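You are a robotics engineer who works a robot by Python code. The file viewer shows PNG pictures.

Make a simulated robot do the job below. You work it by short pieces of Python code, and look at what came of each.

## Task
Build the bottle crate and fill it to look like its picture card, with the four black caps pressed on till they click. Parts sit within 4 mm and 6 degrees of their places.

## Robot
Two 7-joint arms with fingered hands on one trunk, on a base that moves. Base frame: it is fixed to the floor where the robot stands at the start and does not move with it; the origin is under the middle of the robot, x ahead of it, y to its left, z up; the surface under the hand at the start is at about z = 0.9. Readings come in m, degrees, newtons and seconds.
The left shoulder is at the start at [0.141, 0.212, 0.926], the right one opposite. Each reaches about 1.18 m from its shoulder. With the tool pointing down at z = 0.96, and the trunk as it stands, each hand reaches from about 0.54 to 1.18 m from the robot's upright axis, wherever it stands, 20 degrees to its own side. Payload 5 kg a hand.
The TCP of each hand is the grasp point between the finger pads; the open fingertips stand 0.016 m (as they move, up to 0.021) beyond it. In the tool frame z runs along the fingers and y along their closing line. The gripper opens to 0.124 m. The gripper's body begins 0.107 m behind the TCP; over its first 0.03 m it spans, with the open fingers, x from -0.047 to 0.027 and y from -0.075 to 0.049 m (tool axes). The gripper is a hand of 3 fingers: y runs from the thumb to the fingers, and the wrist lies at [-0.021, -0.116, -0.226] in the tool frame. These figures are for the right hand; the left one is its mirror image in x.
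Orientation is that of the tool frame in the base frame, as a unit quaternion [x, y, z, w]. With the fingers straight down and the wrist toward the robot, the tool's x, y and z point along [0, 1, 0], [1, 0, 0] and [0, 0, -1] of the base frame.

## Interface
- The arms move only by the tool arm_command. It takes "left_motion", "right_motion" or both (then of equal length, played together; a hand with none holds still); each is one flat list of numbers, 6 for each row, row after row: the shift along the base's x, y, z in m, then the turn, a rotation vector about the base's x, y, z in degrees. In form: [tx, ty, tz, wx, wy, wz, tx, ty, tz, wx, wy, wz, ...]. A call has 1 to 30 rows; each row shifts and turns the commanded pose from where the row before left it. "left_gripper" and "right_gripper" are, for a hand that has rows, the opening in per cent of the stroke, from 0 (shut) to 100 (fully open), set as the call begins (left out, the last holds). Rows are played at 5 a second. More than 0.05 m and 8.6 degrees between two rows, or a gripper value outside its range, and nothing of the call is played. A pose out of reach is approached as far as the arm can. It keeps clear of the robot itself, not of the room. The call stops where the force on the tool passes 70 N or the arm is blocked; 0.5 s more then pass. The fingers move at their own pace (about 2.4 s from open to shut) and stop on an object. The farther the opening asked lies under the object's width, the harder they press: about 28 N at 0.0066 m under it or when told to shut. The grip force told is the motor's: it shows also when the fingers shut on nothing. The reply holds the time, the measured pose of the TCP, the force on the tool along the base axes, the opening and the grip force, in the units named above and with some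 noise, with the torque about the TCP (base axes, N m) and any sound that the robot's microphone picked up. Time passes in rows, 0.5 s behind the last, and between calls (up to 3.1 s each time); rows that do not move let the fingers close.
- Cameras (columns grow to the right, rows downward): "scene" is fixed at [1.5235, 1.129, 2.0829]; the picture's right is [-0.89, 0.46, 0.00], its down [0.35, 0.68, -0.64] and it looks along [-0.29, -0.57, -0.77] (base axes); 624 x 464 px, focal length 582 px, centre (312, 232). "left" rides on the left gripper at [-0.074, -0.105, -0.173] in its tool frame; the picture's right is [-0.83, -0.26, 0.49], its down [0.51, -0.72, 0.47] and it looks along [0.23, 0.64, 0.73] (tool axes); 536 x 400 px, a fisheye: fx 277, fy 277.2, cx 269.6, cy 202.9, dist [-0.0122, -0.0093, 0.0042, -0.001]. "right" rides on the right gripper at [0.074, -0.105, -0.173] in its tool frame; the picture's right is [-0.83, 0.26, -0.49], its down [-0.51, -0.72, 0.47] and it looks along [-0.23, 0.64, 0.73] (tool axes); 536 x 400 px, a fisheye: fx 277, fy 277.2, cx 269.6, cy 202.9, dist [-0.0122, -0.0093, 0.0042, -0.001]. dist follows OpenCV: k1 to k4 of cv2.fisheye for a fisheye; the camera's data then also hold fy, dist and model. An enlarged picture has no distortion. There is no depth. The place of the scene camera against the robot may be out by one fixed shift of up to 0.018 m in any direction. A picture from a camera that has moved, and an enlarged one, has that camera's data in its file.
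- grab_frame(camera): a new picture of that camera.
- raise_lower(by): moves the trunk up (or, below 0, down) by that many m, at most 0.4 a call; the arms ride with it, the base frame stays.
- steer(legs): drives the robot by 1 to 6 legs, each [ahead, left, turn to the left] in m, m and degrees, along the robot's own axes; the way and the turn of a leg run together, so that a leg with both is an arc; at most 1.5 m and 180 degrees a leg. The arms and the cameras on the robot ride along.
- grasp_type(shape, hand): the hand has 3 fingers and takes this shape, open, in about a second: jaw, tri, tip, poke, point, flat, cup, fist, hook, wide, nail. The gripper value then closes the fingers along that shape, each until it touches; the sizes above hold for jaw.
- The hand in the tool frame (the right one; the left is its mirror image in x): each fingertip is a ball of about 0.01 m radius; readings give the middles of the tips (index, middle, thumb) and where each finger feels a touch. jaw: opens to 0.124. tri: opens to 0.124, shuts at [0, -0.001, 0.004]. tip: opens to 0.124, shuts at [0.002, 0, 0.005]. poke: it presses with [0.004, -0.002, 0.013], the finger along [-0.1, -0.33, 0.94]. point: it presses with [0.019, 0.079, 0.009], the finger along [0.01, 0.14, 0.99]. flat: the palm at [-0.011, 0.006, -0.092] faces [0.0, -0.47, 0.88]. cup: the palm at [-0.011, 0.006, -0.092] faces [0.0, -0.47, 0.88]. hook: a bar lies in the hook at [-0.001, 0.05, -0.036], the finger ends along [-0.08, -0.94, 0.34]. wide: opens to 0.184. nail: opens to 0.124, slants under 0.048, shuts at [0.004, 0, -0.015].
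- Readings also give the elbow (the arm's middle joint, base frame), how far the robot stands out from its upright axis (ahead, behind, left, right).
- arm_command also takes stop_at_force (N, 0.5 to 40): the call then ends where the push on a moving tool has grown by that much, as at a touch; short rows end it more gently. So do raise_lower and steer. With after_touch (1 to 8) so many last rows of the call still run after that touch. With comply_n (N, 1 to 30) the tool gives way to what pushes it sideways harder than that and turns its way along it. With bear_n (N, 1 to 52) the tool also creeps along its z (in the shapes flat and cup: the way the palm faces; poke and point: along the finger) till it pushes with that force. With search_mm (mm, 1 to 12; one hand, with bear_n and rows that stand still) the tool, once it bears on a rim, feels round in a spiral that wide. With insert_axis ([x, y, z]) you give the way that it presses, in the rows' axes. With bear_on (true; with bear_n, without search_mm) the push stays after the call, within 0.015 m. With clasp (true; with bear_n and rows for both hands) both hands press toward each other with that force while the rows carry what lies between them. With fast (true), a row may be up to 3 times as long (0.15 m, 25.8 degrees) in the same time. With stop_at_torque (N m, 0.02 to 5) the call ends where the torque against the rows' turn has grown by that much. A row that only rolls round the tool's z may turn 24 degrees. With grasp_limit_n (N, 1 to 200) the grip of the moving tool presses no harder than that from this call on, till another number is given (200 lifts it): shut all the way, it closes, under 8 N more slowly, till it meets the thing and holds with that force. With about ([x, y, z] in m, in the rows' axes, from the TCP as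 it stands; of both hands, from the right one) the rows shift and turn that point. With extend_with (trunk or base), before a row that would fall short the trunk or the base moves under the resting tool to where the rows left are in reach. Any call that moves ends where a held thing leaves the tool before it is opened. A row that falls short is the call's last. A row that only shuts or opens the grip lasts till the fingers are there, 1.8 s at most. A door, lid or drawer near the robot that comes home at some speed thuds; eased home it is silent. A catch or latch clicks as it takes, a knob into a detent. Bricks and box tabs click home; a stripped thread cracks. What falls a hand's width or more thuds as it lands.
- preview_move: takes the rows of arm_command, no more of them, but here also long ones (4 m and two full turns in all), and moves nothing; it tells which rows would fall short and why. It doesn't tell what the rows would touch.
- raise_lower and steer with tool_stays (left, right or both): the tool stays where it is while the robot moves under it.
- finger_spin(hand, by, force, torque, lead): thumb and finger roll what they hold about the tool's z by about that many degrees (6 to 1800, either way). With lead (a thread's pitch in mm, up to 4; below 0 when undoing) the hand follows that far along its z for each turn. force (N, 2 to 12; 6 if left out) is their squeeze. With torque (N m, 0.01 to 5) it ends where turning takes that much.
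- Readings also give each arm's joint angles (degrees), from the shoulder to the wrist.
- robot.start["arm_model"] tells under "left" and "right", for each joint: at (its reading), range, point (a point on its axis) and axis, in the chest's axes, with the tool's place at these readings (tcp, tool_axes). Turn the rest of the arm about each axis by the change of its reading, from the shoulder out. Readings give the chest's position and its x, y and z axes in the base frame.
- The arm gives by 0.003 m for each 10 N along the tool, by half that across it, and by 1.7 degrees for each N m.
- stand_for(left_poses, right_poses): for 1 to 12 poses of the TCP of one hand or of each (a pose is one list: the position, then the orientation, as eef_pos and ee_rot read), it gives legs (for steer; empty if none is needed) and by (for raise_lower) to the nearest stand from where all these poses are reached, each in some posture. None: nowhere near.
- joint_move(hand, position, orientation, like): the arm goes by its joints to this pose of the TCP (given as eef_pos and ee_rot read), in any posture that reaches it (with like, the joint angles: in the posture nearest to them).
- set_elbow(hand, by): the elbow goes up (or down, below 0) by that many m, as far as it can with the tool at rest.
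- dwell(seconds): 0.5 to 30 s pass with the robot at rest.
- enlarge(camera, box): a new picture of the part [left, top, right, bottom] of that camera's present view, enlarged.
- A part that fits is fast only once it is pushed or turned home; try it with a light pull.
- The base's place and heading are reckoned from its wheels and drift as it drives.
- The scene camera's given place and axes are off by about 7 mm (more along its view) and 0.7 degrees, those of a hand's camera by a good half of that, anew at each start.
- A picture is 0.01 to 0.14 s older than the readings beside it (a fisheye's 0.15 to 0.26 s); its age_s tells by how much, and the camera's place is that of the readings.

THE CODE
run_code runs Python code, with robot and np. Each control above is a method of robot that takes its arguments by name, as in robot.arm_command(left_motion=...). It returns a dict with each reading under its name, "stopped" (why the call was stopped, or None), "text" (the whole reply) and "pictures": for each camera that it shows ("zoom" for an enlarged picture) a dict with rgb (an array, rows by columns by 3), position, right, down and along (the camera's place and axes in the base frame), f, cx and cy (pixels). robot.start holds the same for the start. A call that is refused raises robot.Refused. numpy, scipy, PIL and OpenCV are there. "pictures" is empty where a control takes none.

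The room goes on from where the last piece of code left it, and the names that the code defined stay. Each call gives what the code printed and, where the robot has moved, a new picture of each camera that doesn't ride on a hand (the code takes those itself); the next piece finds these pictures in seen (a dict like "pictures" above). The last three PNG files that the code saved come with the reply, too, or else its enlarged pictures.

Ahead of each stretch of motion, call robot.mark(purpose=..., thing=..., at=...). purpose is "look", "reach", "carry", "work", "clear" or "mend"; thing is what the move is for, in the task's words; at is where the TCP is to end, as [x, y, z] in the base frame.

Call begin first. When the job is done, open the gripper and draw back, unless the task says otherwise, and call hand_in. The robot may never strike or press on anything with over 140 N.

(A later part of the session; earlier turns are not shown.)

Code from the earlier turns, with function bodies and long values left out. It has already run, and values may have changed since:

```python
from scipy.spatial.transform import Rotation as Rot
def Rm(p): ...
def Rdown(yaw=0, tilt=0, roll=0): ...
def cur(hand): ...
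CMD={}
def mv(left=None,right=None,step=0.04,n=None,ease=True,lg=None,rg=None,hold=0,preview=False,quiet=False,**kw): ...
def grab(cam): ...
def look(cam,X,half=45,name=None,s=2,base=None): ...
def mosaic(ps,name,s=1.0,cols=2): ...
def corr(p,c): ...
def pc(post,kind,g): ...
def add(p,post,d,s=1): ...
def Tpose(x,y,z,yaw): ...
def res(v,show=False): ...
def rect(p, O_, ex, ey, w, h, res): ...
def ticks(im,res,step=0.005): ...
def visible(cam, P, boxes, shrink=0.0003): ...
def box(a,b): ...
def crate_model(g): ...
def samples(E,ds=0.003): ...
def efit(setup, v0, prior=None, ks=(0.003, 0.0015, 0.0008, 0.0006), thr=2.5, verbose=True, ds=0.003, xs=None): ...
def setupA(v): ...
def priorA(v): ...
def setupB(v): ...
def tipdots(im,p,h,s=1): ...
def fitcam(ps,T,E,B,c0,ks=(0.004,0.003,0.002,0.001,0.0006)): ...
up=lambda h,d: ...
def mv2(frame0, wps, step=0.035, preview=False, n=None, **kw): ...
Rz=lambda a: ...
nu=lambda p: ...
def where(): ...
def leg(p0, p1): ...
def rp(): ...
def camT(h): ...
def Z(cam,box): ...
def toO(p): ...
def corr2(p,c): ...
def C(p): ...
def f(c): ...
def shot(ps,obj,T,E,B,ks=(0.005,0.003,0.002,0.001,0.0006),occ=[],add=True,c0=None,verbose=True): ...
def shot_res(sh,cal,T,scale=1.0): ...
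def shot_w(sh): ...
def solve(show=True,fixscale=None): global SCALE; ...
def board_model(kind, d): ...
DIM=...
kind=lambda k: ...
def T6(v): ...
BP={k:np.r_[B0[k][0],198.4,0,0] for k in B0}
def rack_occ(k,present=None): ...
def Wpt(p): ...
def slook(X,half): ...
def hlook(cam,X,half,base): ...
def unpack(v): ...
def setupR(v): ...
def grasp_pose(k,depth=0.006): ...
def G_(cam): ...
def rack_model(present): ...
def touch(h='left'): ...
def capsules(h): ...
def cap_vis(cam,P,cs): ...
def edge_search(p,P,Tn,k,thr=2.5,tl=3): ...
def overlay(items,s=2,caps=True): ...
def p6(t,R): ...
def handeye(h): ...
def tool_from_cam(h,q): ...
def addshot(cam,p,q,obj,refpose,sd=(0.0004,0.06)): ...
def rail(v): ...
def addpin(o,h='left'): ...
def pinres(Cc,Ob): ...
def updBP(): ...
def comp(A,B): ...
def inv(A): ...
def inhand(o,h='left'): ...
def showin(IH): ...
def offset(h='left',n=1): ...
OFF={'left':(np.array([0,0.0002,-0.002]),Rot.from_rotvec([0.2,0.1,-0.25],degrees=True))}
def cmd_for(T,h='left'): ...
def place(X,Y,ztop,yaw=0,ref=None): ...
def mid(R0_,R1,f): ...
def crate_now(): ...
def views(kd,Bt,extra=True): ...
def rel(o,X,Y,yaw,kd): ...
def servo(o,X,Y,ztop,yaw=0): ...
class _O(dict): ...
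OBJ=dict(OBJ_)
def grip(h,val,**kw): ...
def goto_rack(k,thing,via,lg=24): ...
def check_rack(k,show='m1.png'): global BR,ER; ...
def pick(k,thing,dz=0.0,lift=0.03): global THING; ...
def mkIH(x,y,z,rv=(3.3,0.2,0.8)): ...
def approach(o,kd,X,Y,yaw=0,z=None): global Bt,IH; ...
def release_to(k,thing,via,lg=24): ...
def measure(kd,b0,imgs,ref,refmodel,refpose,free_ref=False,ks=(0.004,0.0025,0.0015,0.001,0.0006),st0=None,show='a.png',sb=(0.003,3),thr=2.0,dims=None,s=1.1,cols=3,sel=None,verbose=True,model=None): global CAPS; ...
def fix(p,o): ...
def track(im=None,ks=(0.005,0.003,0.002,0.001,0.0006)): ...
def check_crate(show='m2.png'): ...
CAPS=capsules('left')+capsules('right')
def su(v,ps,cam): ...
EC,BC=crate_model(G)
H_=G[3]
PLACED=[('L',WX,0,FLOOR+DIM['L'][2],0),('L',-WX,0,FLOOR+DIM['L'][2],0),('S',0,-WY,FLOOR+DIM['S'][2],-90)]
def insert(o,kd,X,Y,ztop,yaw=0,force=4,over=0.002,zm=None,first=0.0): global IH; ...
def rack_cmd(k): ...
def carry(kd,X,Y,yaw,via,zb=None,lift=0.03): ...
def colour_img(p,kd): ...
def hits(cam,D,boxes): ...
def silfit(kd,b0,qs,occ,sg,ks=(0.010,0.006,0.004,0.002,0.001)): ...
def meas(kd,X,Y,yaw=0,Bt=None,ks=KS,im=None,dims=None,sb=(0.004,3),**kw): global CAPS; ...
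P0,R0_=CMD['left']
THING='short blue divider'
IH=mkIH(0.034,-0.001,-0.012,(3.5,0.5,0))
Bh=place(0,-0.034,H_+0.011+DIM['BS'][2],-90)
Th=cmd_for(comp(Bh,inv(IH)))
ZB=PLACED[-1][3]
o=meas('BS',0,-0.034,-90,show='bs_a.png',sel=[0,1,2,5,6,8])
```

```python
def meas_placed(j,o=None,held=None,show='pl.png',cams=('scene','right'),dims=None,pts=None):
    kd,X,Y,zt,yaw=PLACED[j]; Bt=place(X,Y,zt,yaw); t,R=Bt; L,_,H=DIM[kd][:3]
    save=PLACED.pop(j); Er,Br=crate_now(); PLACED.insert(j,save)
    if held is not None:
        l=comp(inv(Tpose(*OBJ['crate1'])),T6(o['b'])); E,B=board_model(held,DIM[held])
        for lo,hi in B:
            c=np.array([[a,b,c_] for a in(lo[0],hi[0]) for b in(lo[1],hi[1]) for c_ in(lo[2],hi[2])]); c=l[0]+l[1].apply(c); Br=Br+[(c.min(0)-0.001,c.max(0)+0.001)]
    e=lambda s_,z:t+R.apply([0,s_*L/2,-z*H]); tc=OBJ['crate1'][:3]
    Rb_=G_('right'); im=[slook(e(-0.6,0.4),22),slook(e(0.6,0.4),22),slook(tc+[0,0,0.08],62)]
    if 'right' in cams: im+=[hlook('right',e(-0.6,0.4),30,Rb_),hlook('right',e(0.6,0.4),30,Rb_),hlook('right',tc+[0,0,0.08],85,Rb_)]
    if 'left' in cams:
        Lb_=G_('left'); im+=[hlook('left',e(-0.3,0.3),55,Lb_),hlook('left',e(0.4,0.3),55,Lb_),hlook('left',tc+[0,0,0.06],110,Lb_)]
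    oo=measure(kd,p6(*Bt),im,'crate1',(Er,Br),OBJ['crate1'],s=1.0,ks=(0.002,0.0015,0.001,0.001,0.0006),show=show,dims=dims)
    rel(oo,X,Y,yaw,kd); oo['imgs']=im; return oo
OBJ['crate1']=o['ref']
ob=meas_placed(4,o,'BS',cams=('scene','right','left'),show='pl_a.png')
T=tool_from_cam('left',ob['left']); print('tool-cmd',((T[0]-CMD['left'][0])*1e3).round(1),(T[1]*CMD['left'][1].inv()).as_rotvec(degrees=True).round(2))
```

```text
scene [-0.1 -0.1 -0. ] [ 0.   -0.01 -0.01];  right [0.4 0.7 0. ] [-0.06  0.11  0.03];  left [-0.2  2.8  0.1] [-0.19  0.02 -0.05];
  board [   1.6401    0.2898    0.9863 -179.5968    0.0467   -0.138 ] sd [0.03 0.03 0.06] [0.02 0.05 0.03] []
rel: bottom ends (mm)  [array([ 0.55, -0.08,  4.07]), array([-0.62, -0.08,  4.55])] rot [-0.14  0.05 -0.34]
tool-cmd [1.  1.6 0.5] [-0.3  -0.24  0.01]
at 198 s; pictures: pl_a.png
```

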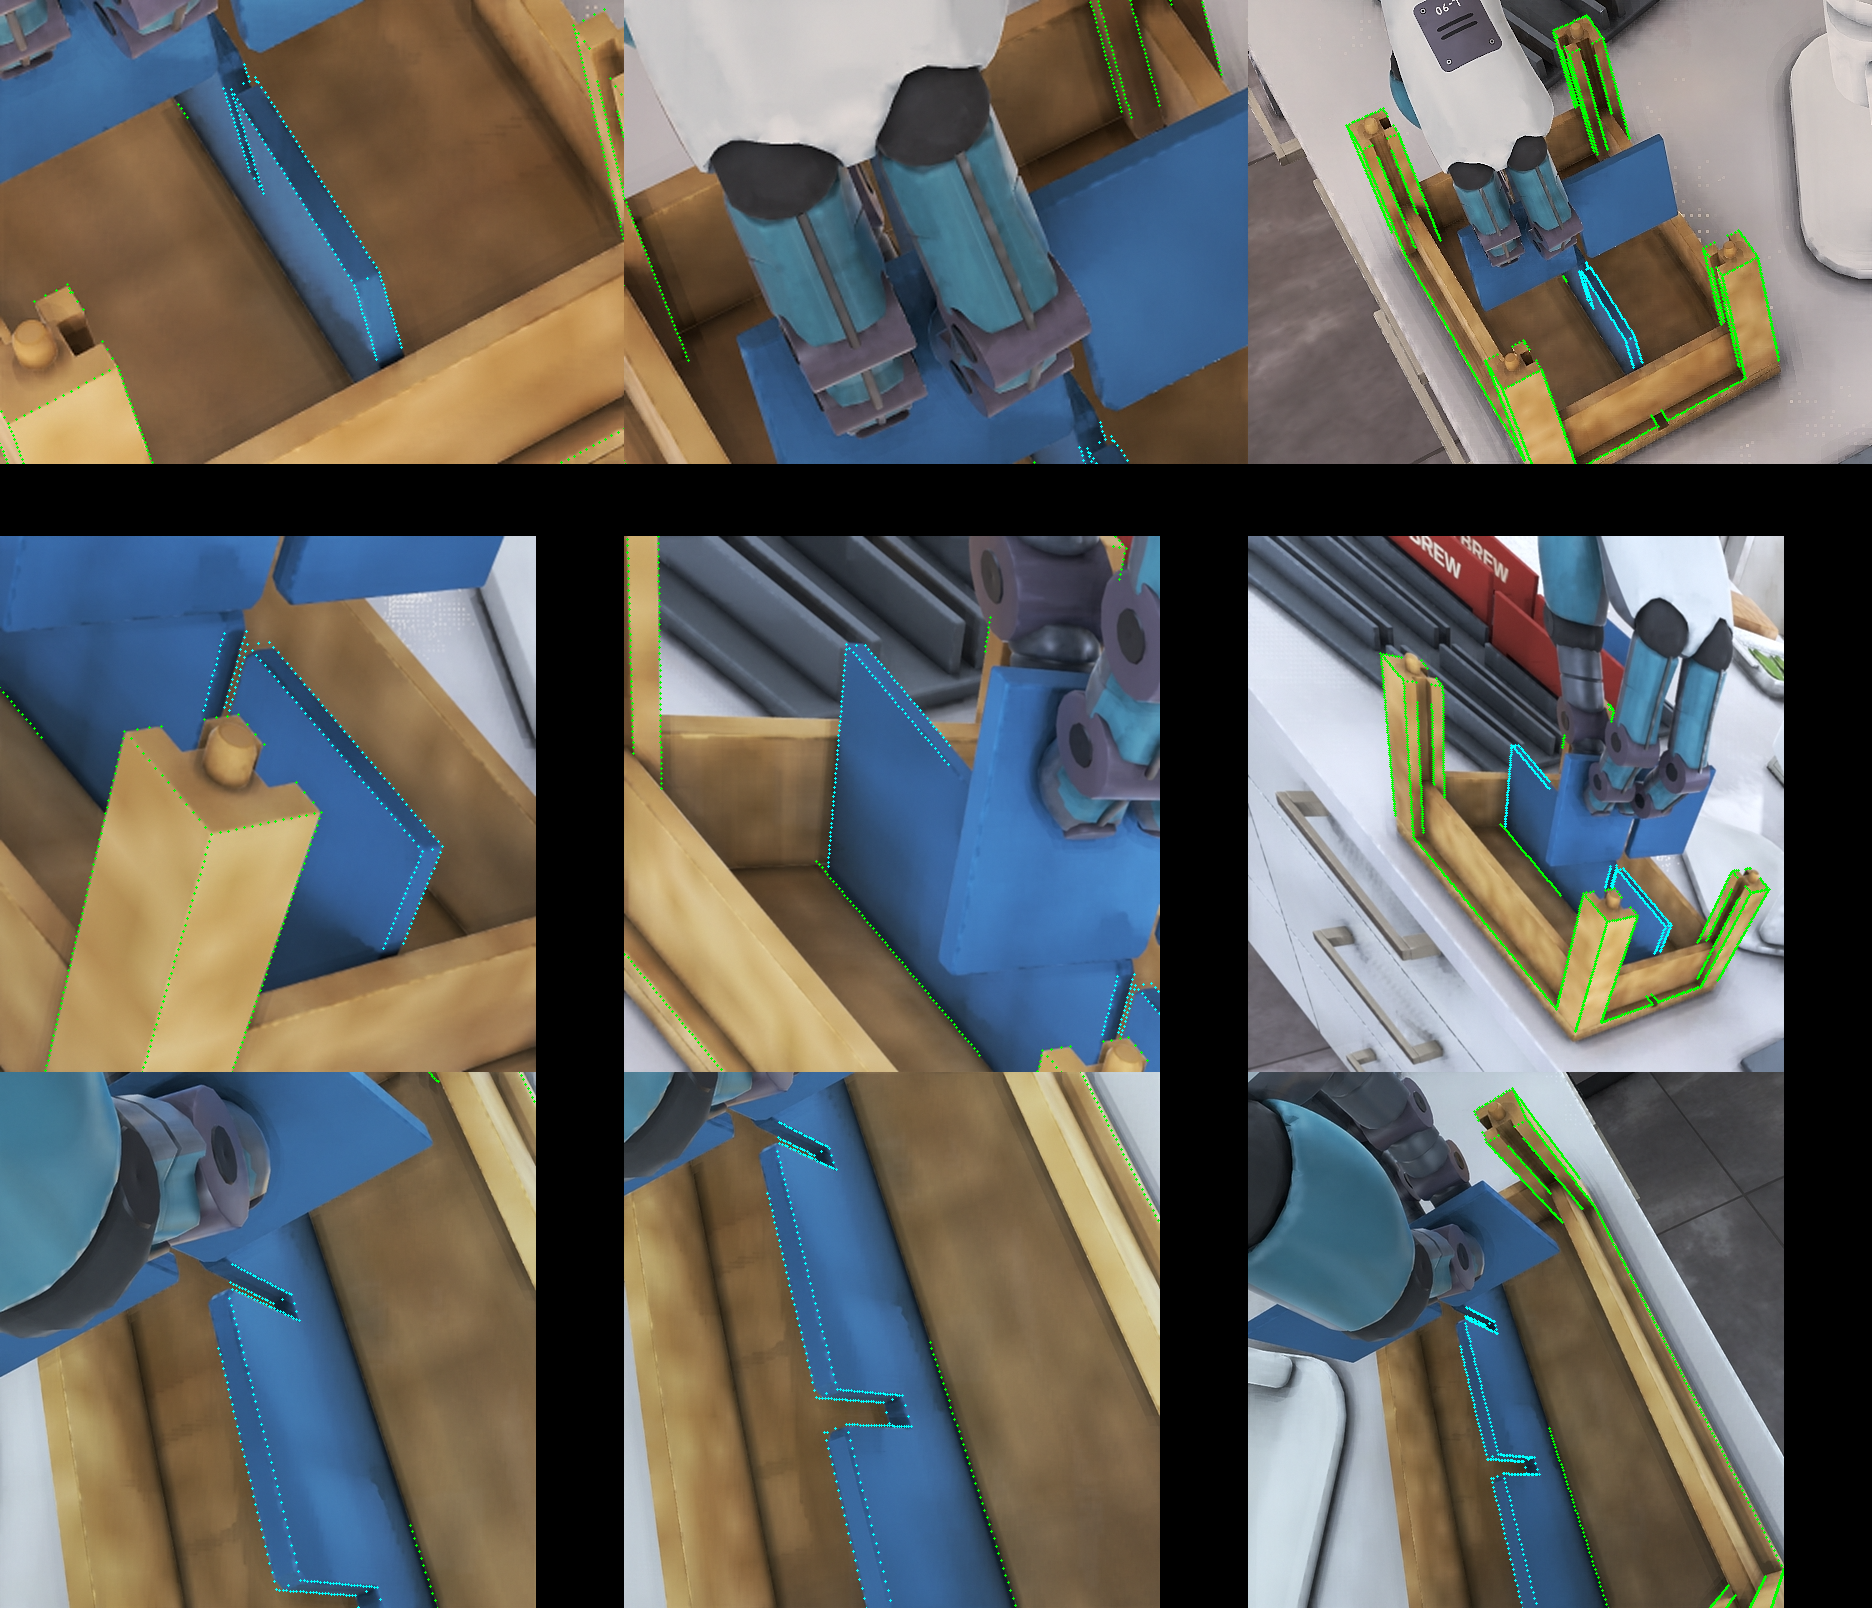

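```python
l=comp(inv(Tpose(*ob['ref'])),T6(ob['b'])); E,B=board_model('BL',DIM['BL'])
EXTRA=[l[0]+l[1].apply(E.reshape(-1,3)).reshape(E.shape)]
PLACED[4]=('BL',l[0][0],l[0][1],l[0][2],-0.34); ZB=l[0][2]; BLrel=l; print(PLACED[4])
def crate_now():
    Es=[EC]+EXTRA;Bs=list(BC)
    for kd,X,Y,zt,yaw in PLACED:
        E,B=board_model(kd,DIM[kd]); o_=np.array([X,Y,zt]); R=Rz(round(yaw/90)*90)
        Bs+=[box(R.apply(lo)+o_,R.apply(hi)+o_) for lo,hi in B]
    return np.concatenate(Es),Bs
def meas2(kd,X,Y,yaw=0,Bt=None,im=None,dims=None,**kw):
    # cameras first (on the crate alone), then the held part
    global CAPS
    Tpred=(CMD['left'][0]+OFF['left'][0],OFF['left'][1]*CMD['left'][1])
    if Bt is None: Bt=comp(Tpred,IH)
    if im is None: im=views(kd,Bt)
    Er,Br=crate_now(); l=comp(inv(Tpose(*OBJ['crate1'])),Bt)
    pts=np.array([l[0]+l[1].apply([a*0.007,b*(DIM[kd][0]/2+0.003),c]) for a in(1,-1) for b in(1,-1) for c in(0.003,-DIM[kd][2]-0.003)])
    fx=[p for p in im if p['cam']!='left']; lf=[p for p in im if p['cam']=='left']; Bo=Br+[(pts.min(0),pts.max(0))]
    o0=measure(None,np.zeros(6),fx,'crate1',(Er,Bo),OBJ['crate1'],free_ref=True,show=None,ks=(0.003,0.002,0.001,0.0006),verbose=False)
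    print('  crate moved',((o0['ref']-OBJ['crate1'])*[1e3,1e3,1e3,1]).round(2))
    o1=measure(None,np.zeros(6),lf,'crate1',(Er,Bo),o0['ref'],show=None,ks=(0.004,0.003,0.002,0.001,0.0006),verbose=False); o0['left']=o1['left']
    Tr=Tpose(*o0['ref']); occ=[(Tr[0],Tr[1],Br)]; sg=np.r_[[0.004]*3,[3]*3]
    b=silfit(kd,p6(*Bt),[fix(p,o0) for p in fx],occ,sg)
    o=measure(kd,b,im,'crate1',(Er,Br),o0['ref'],free_ref=False,s=1.0,ks=(0.002,0.0015,0.001,0.001,0.0006),st0=o0,dims=dims,**kw); o['imgs']=im
    print('  fine - silhouette',((o['b']-b)*[1e3,1e3,1e3,1,1,1]).round(2))
    o['rel']=rel(o,X,Y,yaw,kd); showin(inhand(o))
    T=tool_from_cam('left',o['left']); print('tool-cmd',((T[0]-CMD['left'][0])*1e3).round(1),(T[1]*CMD['left'][1].inv()).as_rotvec(degrees=True).round(2),' reading-cmd',(offset()[0]*1e3).round(1),offset()[1].as_rotvec(degrees=True).round(2))
    return o
o=meas2('BS',0,-0.034,-90,Bt=T6(o['b']),show='bs_b.png',sel=[0,1,2,3,4,6,7,8],dims=[2],cols=4)
```

```text
('BL', np.float64(3.345569343427002e-05), np.float64(-0.0003916681689544732), np.float64(0.08380947551724849), -0.34)
  crate moved [-0.02 -0.01  0.    0.01]
  silhouette pts [59, 66, 110, 15, 48, 54]
  left [0.2 1.9 1.1] [-0.34 -0.05  0.16];  scene [-0.1 -0.   0.7] [-0.01 -0.01 -0.  ];  right [ 0.6 -0.3 -0.2] [ 0.04  0.06 -0.05];
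  board [ 1.6381  0.3248  1.0696 92.0784 -0.2651 -1.6488] sd [0.03 0.05 0.06] [0.02 0.03 0.02] [0.0732]
  fine - silhouette [-0.24 -0.86  1.24 -0.29 -1.67 -0.83]
rel: bottom ends (mm)  [array([ 0.39, -0.61, 91.6 ]), array([ 3.35, -0.52, 95.31])] rot [-1.65 -0.28  1.32]
in tool [ 35.7  -1.9 -12.5] [ 2.63 -1.04 -1.17]
tool-cmd [1. 2. 1.] [-0.48 -0.28  0.1 ]  reading-cmd [ 1.  -0.2  1.4] [-0.08 -0.18 -0.04]
at 198 s; pictures: none, as the robot has not moved
```

```python
r=approach(o,'BS',-0.0002,-0.0342,-90.2,z=ZB+0.0015)
```

```text
t=199.5 stopped=None
 left p=[1.6756, 0.3232, 1.0482] F=[-0.6, -0.6, -1.7] T=[-0.03, -0.02, 0.02] w=0.0017 g=26.2 q=[104.1, 34.8, -81.6, 109.9, 96.0, -57.4, -20.1] elb=[1.8142, -0.2139, 1.2282]
  * left_touch: [[-0.0091, 0.0014, 0.004], [0.0158, 0.0021, 0.0043], [-0.0004, -0.0043, 0.0025]]
  * left joints allow a turn about the tool's z of: [160.0, -170.0]
at 200 s; pictures: scene
```

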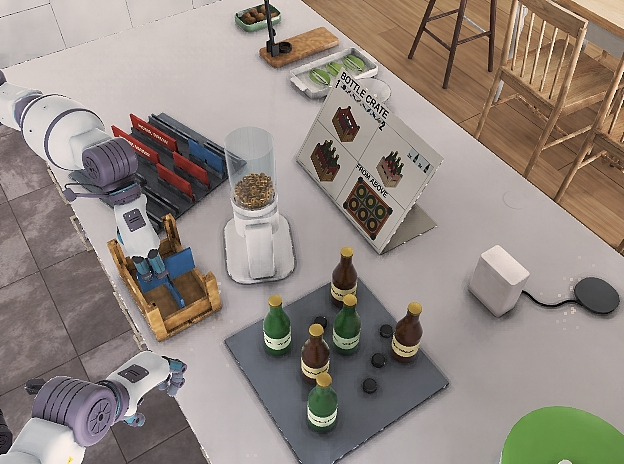

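```python
o=meas2('BS',-0.0002,-0.0342,-90.2,show='bs_c.png',sel=[0,1,2,3,4,6,7,8],cols=4)
```

```text
crate moved [-0.    0.01  0.    0.  ]
  silhouette pts [62, 77, 112, 34, 68, 62]
  left [0.3 1.7 0.9] [-0.34 -0.01  0.14];  scene [-0.2 -0.2  0.1] [ 0.01 -0.    0.01];  right [ 0.9 -0.2  0.3] [ 0.04  0.04 -0.07];
  board [ 1.6394  0.3237  1.0604 90.6186  0.4519 -0.0081] sd [0.03 0.04 0.04] [0.02 0.03 0.02] []
  fine - silhouette [ 0.2   0.05  1.09  0.05 -0.99 -0.39]
rel: bottom ends (mm)  [array([-0.5 ,  0.46, 84.25]), array([-0.36,  0.46, 84.27])] rot [-0.01  0.45  0.06]
in tool [ 35.8  -1.6 -12. ] [ 2.69 -1.1  -1.17]
tool-cmd [0.7 1.7 0.2] [-0.88 -0.23  0.18]  reading-cmd [ 1.3 -0.6  0.7] [-0.36 -0.18  0.16]
at 200 s; pictures: none, as the robot has not moved
```

```python
Bt=insert(o,'BS',-0.0002,-0.0342,0.0845,-90.2,zm=ZB,over=0.003,force=3.5)
```

```text
t=203.9 stopped=stopped in row 18 (left hand): the force on the tool changed by as much as was asked; the commanded pose now lies on the row's line, as far along as the tool got
 left p=[1.6751, 0.3232, 0.9742] F=[0.3, 0.8, 0.9] T=[-0.02, -0.05, 0.0] w=0.0015 g=26.4 q=[98.5, 35.0, -84.0, 108.8, 91.6, -53.2, -22.8] elb=[1.8224, -0.2161, 1.1866]
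  * left_touch: [[-0.0092, 0.0021, 0.004], [0.0151, 0.0003, 0.0035], [-0.0004, -0.0042, 0.0027]]
  * left joints allow a turn about the tool's z of: [160.0, -170.0]
  * stopped in row 18 (left hand): the force on the tool changed by as much as was asked; the commanded pose now lies on the row's line, as far along as the tool got
short of the target by mm 1.1194683886758288
at 204 s; pictures: scene
```

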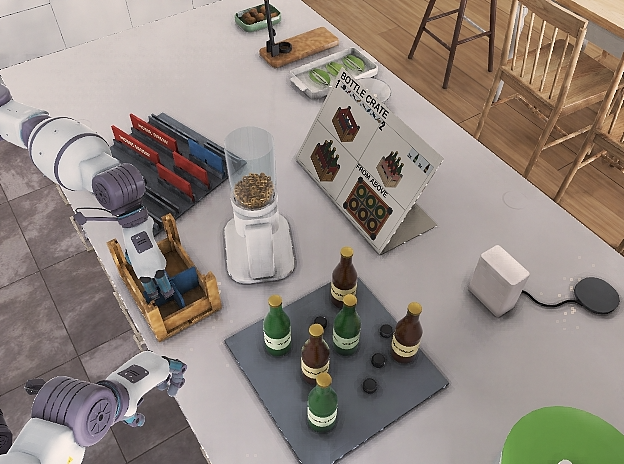

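```python
o=meas2('BS',-0.0002,-0.0342,-90.2,Bt=Bt,show='bs_d.png',sel=[0,1,2,3,4,6,7,8],cols=4)
from PIL import Image
Image.open('bs_d.png').save('bs_d2.png')
```

```text
crate moved [ 0.01 -0.01  0.   -0.  ]
  silhouette pts [12, 21, 32, 12, 13, 23]
  left [-1.1 -0.7 -0.8] [ 0.17 -0.1  -0.25];  scene [-0.3 -0.4 -0.4] [ 0.   -0.01  0.  ];  right [ 0.6  0.2 -0.2] [-0.02  0.09 -0.01];
  board [ 1.6392  0.3231  0.9865 91.3494 -0.0692 -0.0425] sd [0.03 0.06 0.08] [0.03 0.12 0.05] []
  fine - silhouette [ 0.32  0.19  0.63 -0.28  0.04  0.9 ]
rel: bottom ends (mm)  [array([-1.31,  0.67, 10.23]), array([ 0.49,  0.68, 10.33])] rot [-0.04 -0.07  0.8 ]
in tool [ 36.1   2.4 -12.1] [ 3.57 -1.54 -2.64]
tool-cmd [ 0.1 -3.1 -2. ] [ 0.06  0.22 -0.49]  reading-cmd [ 0.4 -0.5 -1. ] [-0.01 -0.2   0.1 ]
at 204 s; pictures: none, as the robot has not moved
```

View /workdir/runs/start0/bs_d.png

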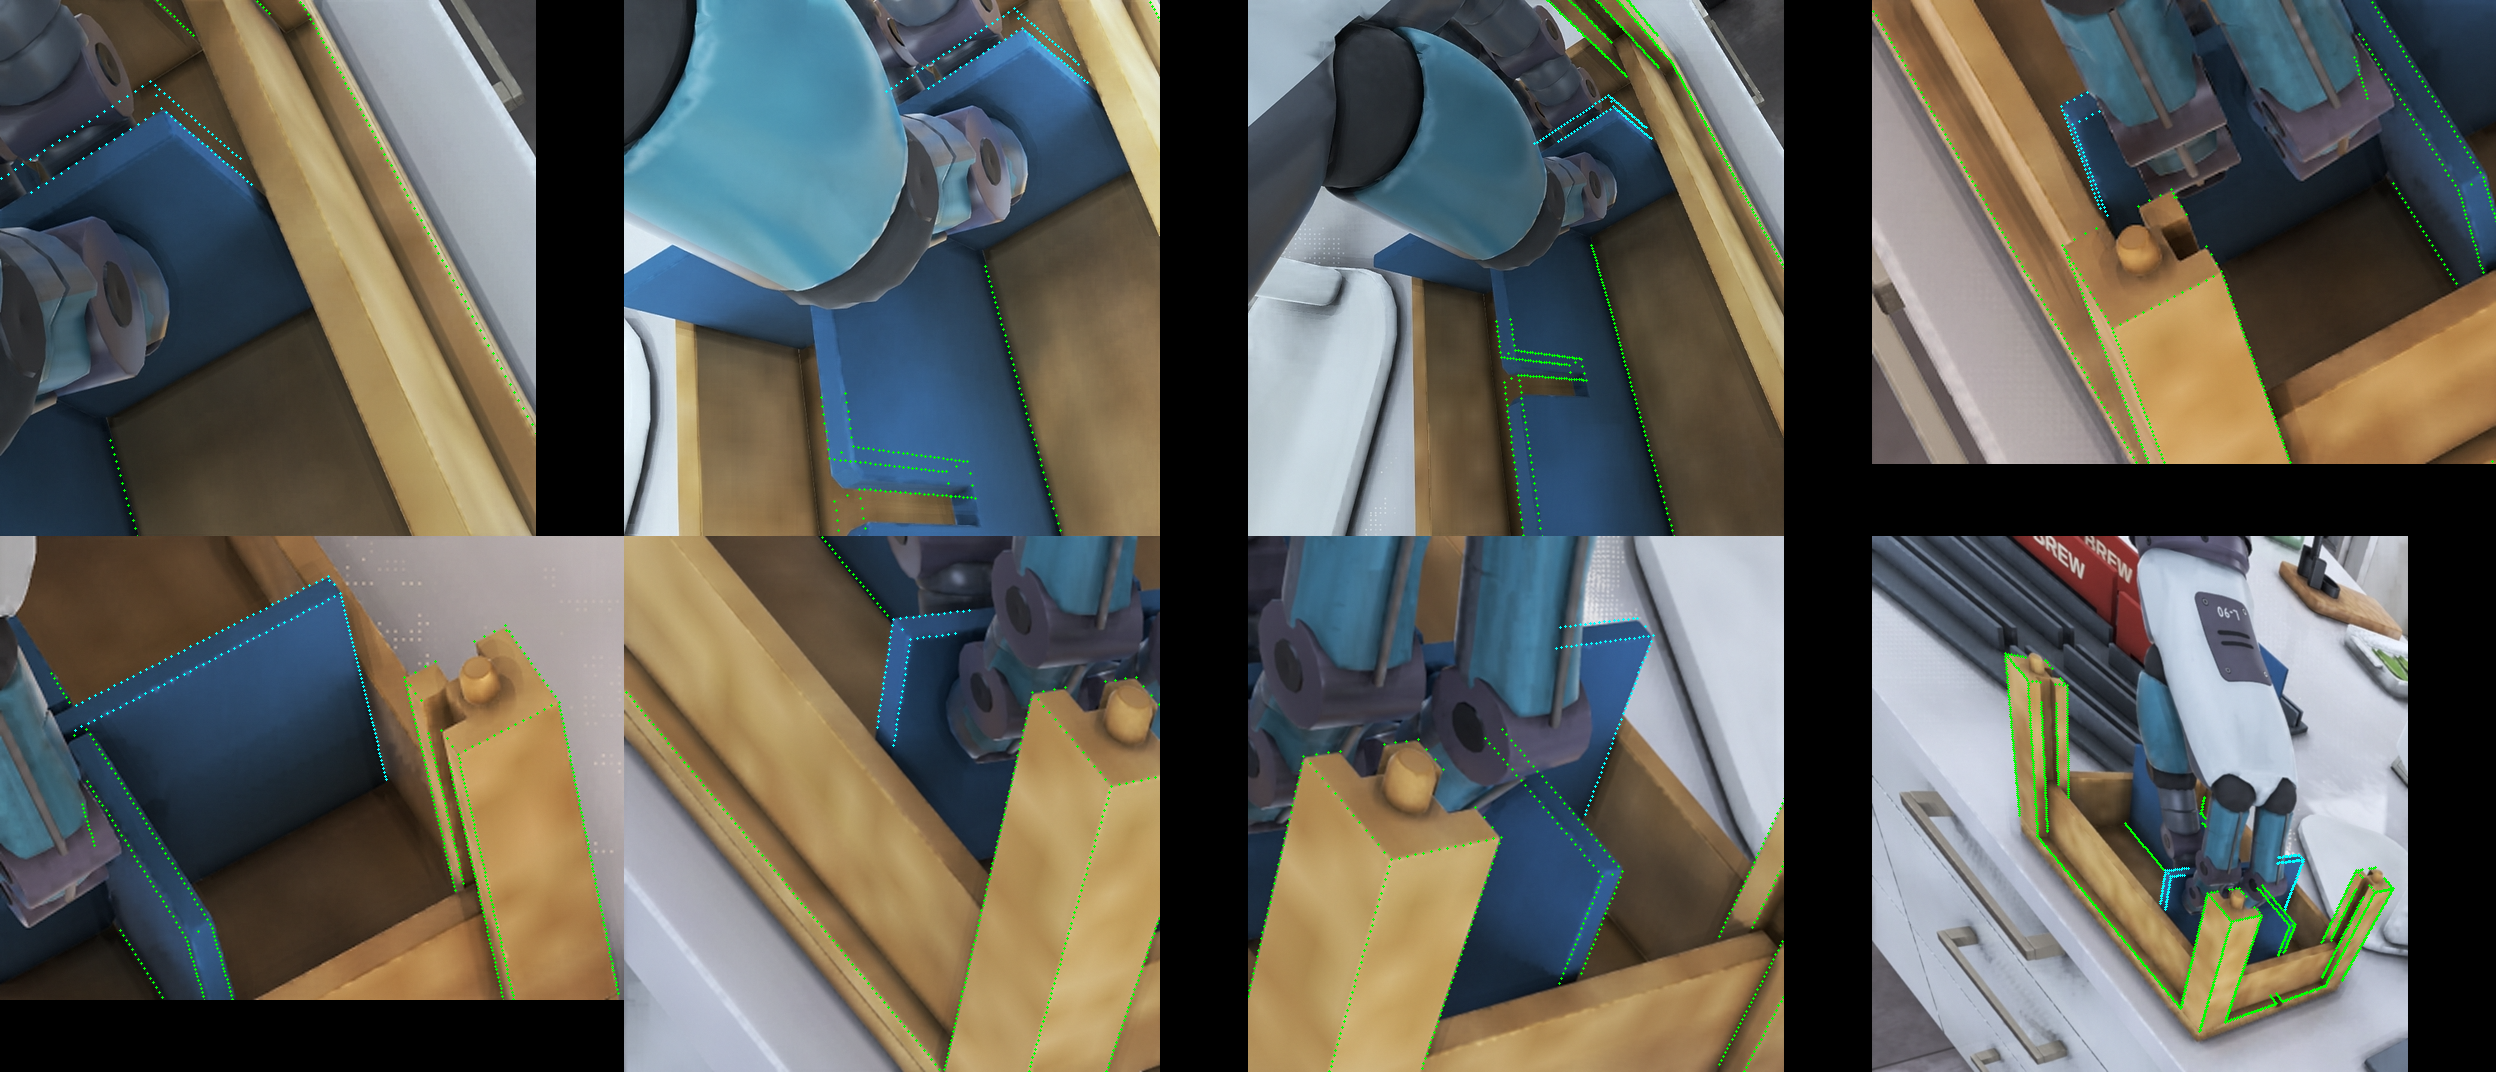

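```python
OBJ['crate1']=o['ref']
PLACED.append(('BS',0.0003,-0.0339,0.084,-90))
def rack_cmd(k):
    depth={'L':0.0021,'S':0.0021,'RL':0.013,'RS':0.011,'BL':0.011,'BS':0.010}[kind(k)]
    R=Rdown(BP[k][3]+0.3); off=-0.037 if kind(k)=='BS' else -0.003
    return BP[k][:3]+R.apply([off,0.0,depth+0.001]),R
def release_to(k,thing,via,lg=24,lg0=None):
    robot.mark(purpose='clear',thing=THING,at=list(map(float,CMD['left'][0]+[0,0,0.1])))
    grip('left',lg if lg0 is None else lg0)
    P0,R0_=CMD['left']; gR=rack_cmd(k)[1]
    return goto_rack(k,thing,[(np.array(p),mid(R0_,gR,f)) for p,f in via(P0)],lg=lg)
r=release_to('BS1','short blue divider',lambda P0:[(P0+[0,0,0.05],0),(P0+[0,-0.01,0.10],0.03),((1.60,0.14,1.09),0.45),((1.44,0.03,1.08),0.95)],lg=15)
```

```text
t=205.2 stopped=None
 left p=[1.6749, 0.3233, 0.9739] F=[-0.1, 1.0, 0.2] T=[0.01, 0.02, 0.0] w=0.0193 g=0.1 q=[98.4, 35.1, -84.0, 108.8, 91.5, -53.1, -22.8] elb=[1.8224, -0.2161, 1.1866]
  * left_mean force: [0.3, 0.1, 0.53]
  * right_mean force: [0.08, 0.17, -0.1]
  * left joints allow a turn about the tool's z of: [160.0, -170.0]
t=210.3 stopped=None
 left p=[1.3585, -0.0036, 0.9841] F=[0.5, -0.2, 0.0] T=[-0.05, 0.0, -0.01] w=0.0193 g=0.1 q=[104.5, 39.2, -86.0, 80.0, 50.8, -69.8, 65.4] elb=[1.8334, -0.2491, 1.2312]
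  * left joints allow a turn about the tool's z of: [120.0, -100.0]
t=211.4 stopped=None
 left p=[1.3561, -0.0022, 0.9688] F=[0.7, 0.8, 0.7] T=[-0.04, -0.01, 0.02] w=0.0193 g=0.1 q=[103.3, 38.9, -86.0, 79.5, 49.9, -68.9, 65.8] elb=[1.8309, -0.2443, 1.2216]
  * left joints allow a turn about the tool's z of: [110.0, -100.0]
at 211 s; pictures: scene
```

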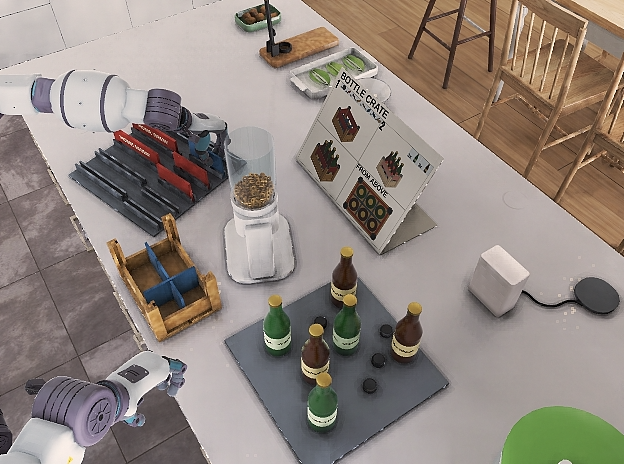

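```python
oo=check_rack('BS1',show='r_bs1.png'); check_crate(show='c_bs2.png')
a=Image.open('r_bs1.png'); b=Image.open('c_bs2.png'); M=Image.new('RGB',(max(a.width,b.width),a.height+b.height)); M.paste(a,(0,0)); M.paste(b,(0,a.height)); M.save('both1.png')
```

```text
left [ 0.1 -1.1  0.7] [-0.04 -0.02  0.02];  scene [0.1 0.1 0.3] [-0.    0.    0.01];
in tool [ 34.3  -0.2 -10.4] [-0.09  0.11  0.39]
tool-cmd [ 0.6 -2.6  0.6] [ 0.13 -0.05  0.09]
  crate [  1.6402   0.2893   0.9025 180.7563] moved [ 0.05 -0.08  0.    0.  ]
at 211 s; pictures: c_bs2.png
```

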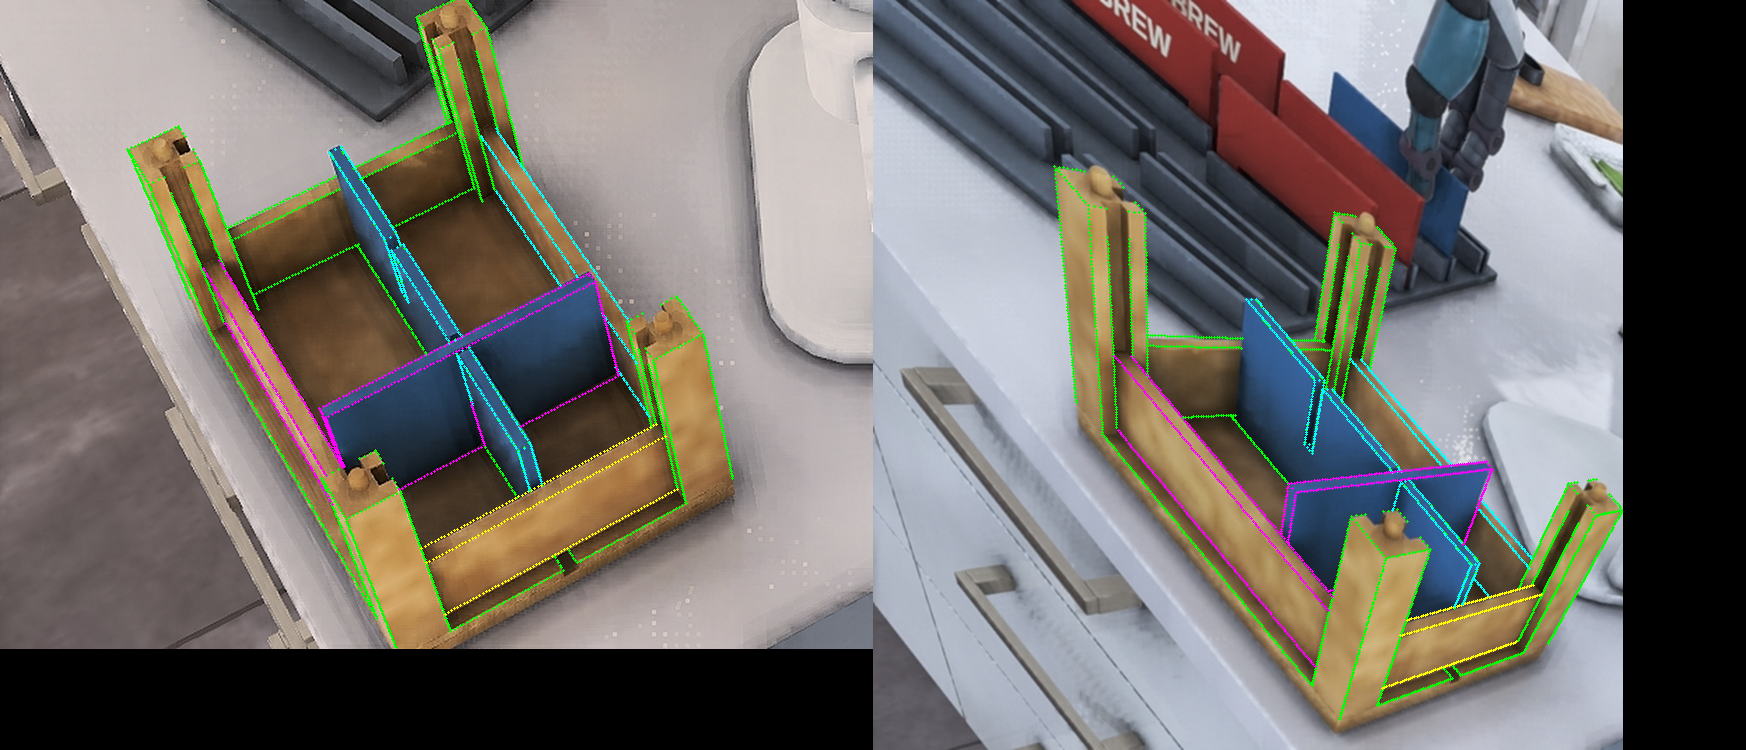

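```python
r=pick('BS1','short blue divider')
IH=mkIH(0.0345,-0.0015,-0.011,(2.7,-1.0,-1.0))
r=carry('BS',0,0.0335,-90,lambda P0,Pt:[(P0+[0.005,0,0.085],0.0),((1.50,0.05,1.11),0.5),((1.64,0.17,1.12),0.95),(Pt+[0,-0.005,0.055],1.0)],zb=ZB+0.006)
```

```text
t=212.9 stopped=None
 left p=[1.3564, -0.0025, 0.9701] F=[-0.8, -0.2, 0.0] T=[-0.02, 0.03, 0.13] w=0.0 g=26.3 q=[103.3, 38.9, -86.0, 79.5, 49.8, -68.9, 65.9] elb=[1.8309, -0.2443, 1.2216]
  * left_mean force: [-0.52, -0.49, 0.08]
  * left_touch: [[-0.0125, 0.0019, 0.0053], [0.0152, 0.0015, 0.0049], [-0.0022, -0.0047, 0.003]]
  * right_mean force: [0.23, 0.11, 0.01]
  * left joints allow a turn about the tool's z of: [110.0, -100.0]
t=214.5 stopped=None
 left p=[1.3566, -0.0031, 0.9993] F=[-0.9, 0.1, 0.1] T=[0.02, -0.02, -0.02] w=0.0 g=25.7 q=[104.8, 39.3, -84.7, 80.3, 51.0, -71.0, 64.6] elb=[1.8355, -0.2439, 1.2372]
  * left_touch: [[-0.0074, 0.0014, 0.0052], [0.0149, 0.0031, 0.0041], [0.0008, -0.004, 0.0031]]
  * left joints allow a turn about the tool's z of: [120.0, -100.0]
t=219.7 stopped=None
 left p=[1.6733, 0.258, 1.0536] F=[-0.3, -0.3, -1.1] T=[-0.02, -0.01, -0.02] w=0.0 g=25.7 q=[102.3, 41.8, -78.6, 112.1, 99.0, -60.1, -24.8] elb=[1.8479, -0.2654, 1.2251]
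  * left_touch: [[-0.0094, 0.0004, 0.0047], [0.0167, 0.004, 0.0054], [0.0007, -0.0039, 0.0041]]
  * left joints allow a turn about the tool's z of: [160.0, -170.0]
at 220 s; pictures: scene
```

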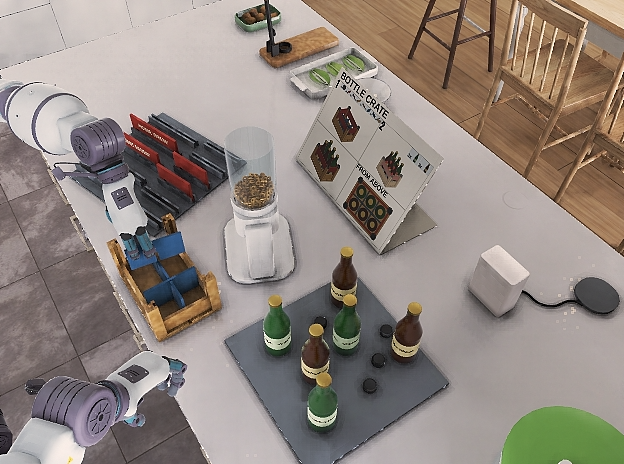

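```python
o=meas2('BS',0.0003,0.0335,-90.2,show='bs_e.png',sel=[0,1,2,3,4,6,7,8],cols=4)
```

```text
crate moved [-0.14 -0.14  0.    0.06]
  silhouette pts [98, 67, 139, 59, 73, 102]
  left [-1.8  0.3  0.8] [-0.11 -0.41 -0.03];  scene [ 0.2 -0.7 -0.4] [0.   0.02 0.01];  right [0.2 0.6 1.9] [ 0.01 -0.28 -0.15];
  board [ 1.6374  0.2632  1.0645 81.7407  2.1666 -0.2805] sd [0.03 0.05 0.04] [0.03 0.03 0.02] []
  fine - silhouette [ 0.34  1.59  0.38 -0.65  0.32 -0.28]
rel: bottom ends (mm)  [array([14.65,  2.03, 88.11]), array([-5.2 ,  3.56, 88.74])] rot [-0.11  2.18 -8.86]
in tool [ 35.9   4.4 -10.8] [ 4.51 -1.04  8.15]
tool-cmd [-0.8  0.9 -0.3] [-0.21 -0.48  0.03]  reading-cmd [-0.6 -0.2  0.1] [-0.07 -0.19  0.03]
at 220 s; pictures: none, as the robot has not moved
```

View /workdir/runs/start0/bs_e.png

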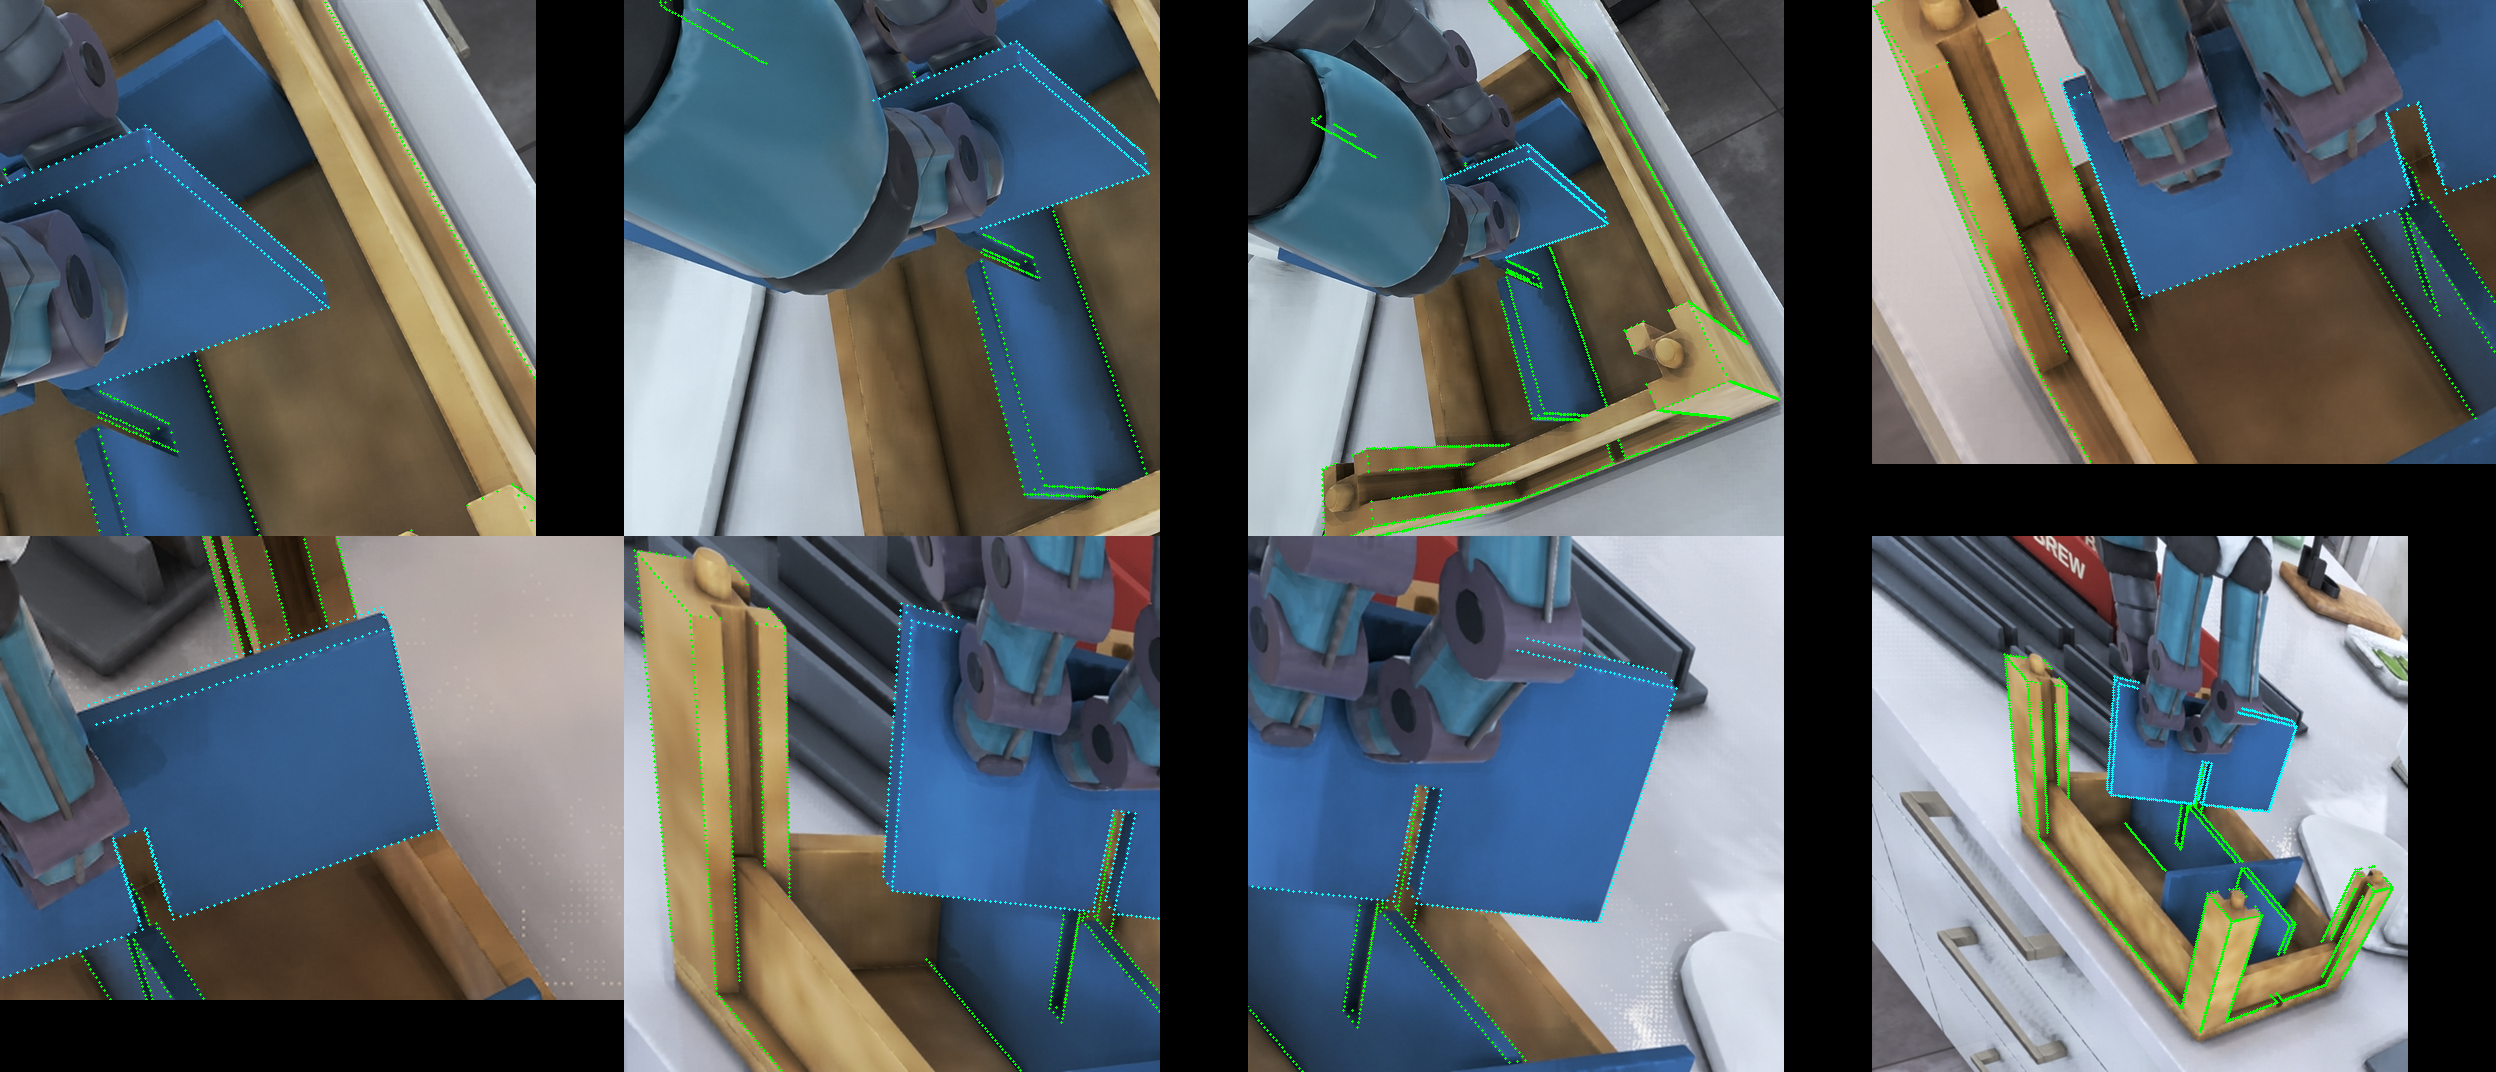

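```python
r=approach(o,'BS',0.0003,0.0338,-90.2,z=ZB+0.003)
```

```text
t=220.8 stopped=None
 left p=[1.6763, 0.2566, 1.0514] F=[-0.3, 1.4, -0.4] T=[0.04, -0.02, 0.02] w=0.0 g=26.2 q=[101.5, 44.4, -78.9, 116.2, 92.0, -55.3, -13.3] elb=[1.8626, -0.2805, 1.2201]
  * left_touch: [[-0.0086, 0.0013, 0.0041], [0.0179, 0.0025, 0.0049], [0.0018, -0.0038, 0.004]]
  * left joints allow a turn about the tool's z of: [170.0, -160.0]
at 221 s; pictures: scene
```

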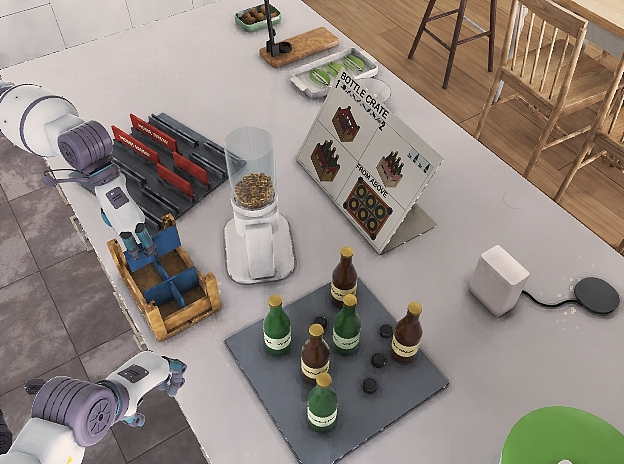

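```python
o=meas2('BS',0.0003,0.0338,-90.2,show='bs_f.png',sel=[0,1,2,3,4,6,7,8],cols=4)
def clear_crate(h='left',T=None,caps=None):
    # least clearance of the hand's capsules to the crate's boxes, at tool pose T
    cs=caps or capsules(h); P,R=cur(h); Tc=Tpose(*OBJ['crate1']); out=[]
    D=(np.zeros(3),Rot.identity()) if T is None else comp(T,inv((P,R))); D=comp(inv(Tc),D); _,Br=crate_now()
    for a,b,r_ in cs:
        pts=D[0]+D[1].apply(a+(b-a)*np.linspace(0,1,12)[:,None]); 
        d=[np.linalg.norm(np.maximum(np.maximum(lo-pts,pts-hi),0),axis=1).min()-r_ for lo,hi in Br]; j=int(np.argmin(d)); out.append((round(d[j]*1e3,1),((Br[j][0]+Br[j][1])*500).round().tolist()))
    return out
Tn,_=servo(o,0.0003,0.0338,0.084,-90.2); print(clear_crate('left',Tn))
```

```text
crate moved [ 0.    0.01  0.   -0.  ]
  silhouette pts [61, 42, 75, 63, 69, 94]
  left [-0.1  0.  -0. ] [-0.02 -0.02 -0.02];  scene [-0.2 -0.4 -0.7] [ 0.   -0.01  0.  ];  right [ 0.2  0.5 -1.3] [-0.09  0.16  0.07];
  board [ 1.64    0.2539  1.0635 92.2431  0.9605  1.1891] sd [0.03 0.04 0.04] [0.03 0.03 0.03] []
  fine - silhouette [ 0.3   1.14  0.77  0.37  0.33 -0.41]
rel: bottom ends (mm)  [array([-4.61,  1.69, 88.73]), array([-0.97,  1.77, 86.05])] rot [1.18 0.98 1.62]
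in tool [ 36.4   4.1 -10.7] [5.38 0.03 6.42]
tool-cmd [-0.7 -0.4  0.2] [-0.2  -0.27 -0.15]  reading-cmd [-0.7  0.1 -0.3] [-0.08 -0.08  0.21]
[(np.float64(14.2), [-70.0, 0.0, 33.0]), (np.float64(26.0), [-70.0, 0.0, 33.0]), (np.float64(32.8), [0.0, -34.0, 64.0]), (np.float64(4.6), [0.0, -0.0, 44.0]), (np.float64(1.7), [0.0, -0.0, 44.0]), (np.float64(20.0), [0.0, -0.0, 44.0]), (np.float64(19.9), [-70.0, 0.0, 33.0]), (np.float64(4.6), [-70.0, 104.0, 61.0]), (np.float64(-4.1), [-70.0, 104.0, 61.0]), (np.float64(56.5), [-70.0, 104.0, 61.0]), (np.float64(87.8), [-70.0, 104.0, 127.0])]
at 221 s; pictures: none, as the robot has not moved
```

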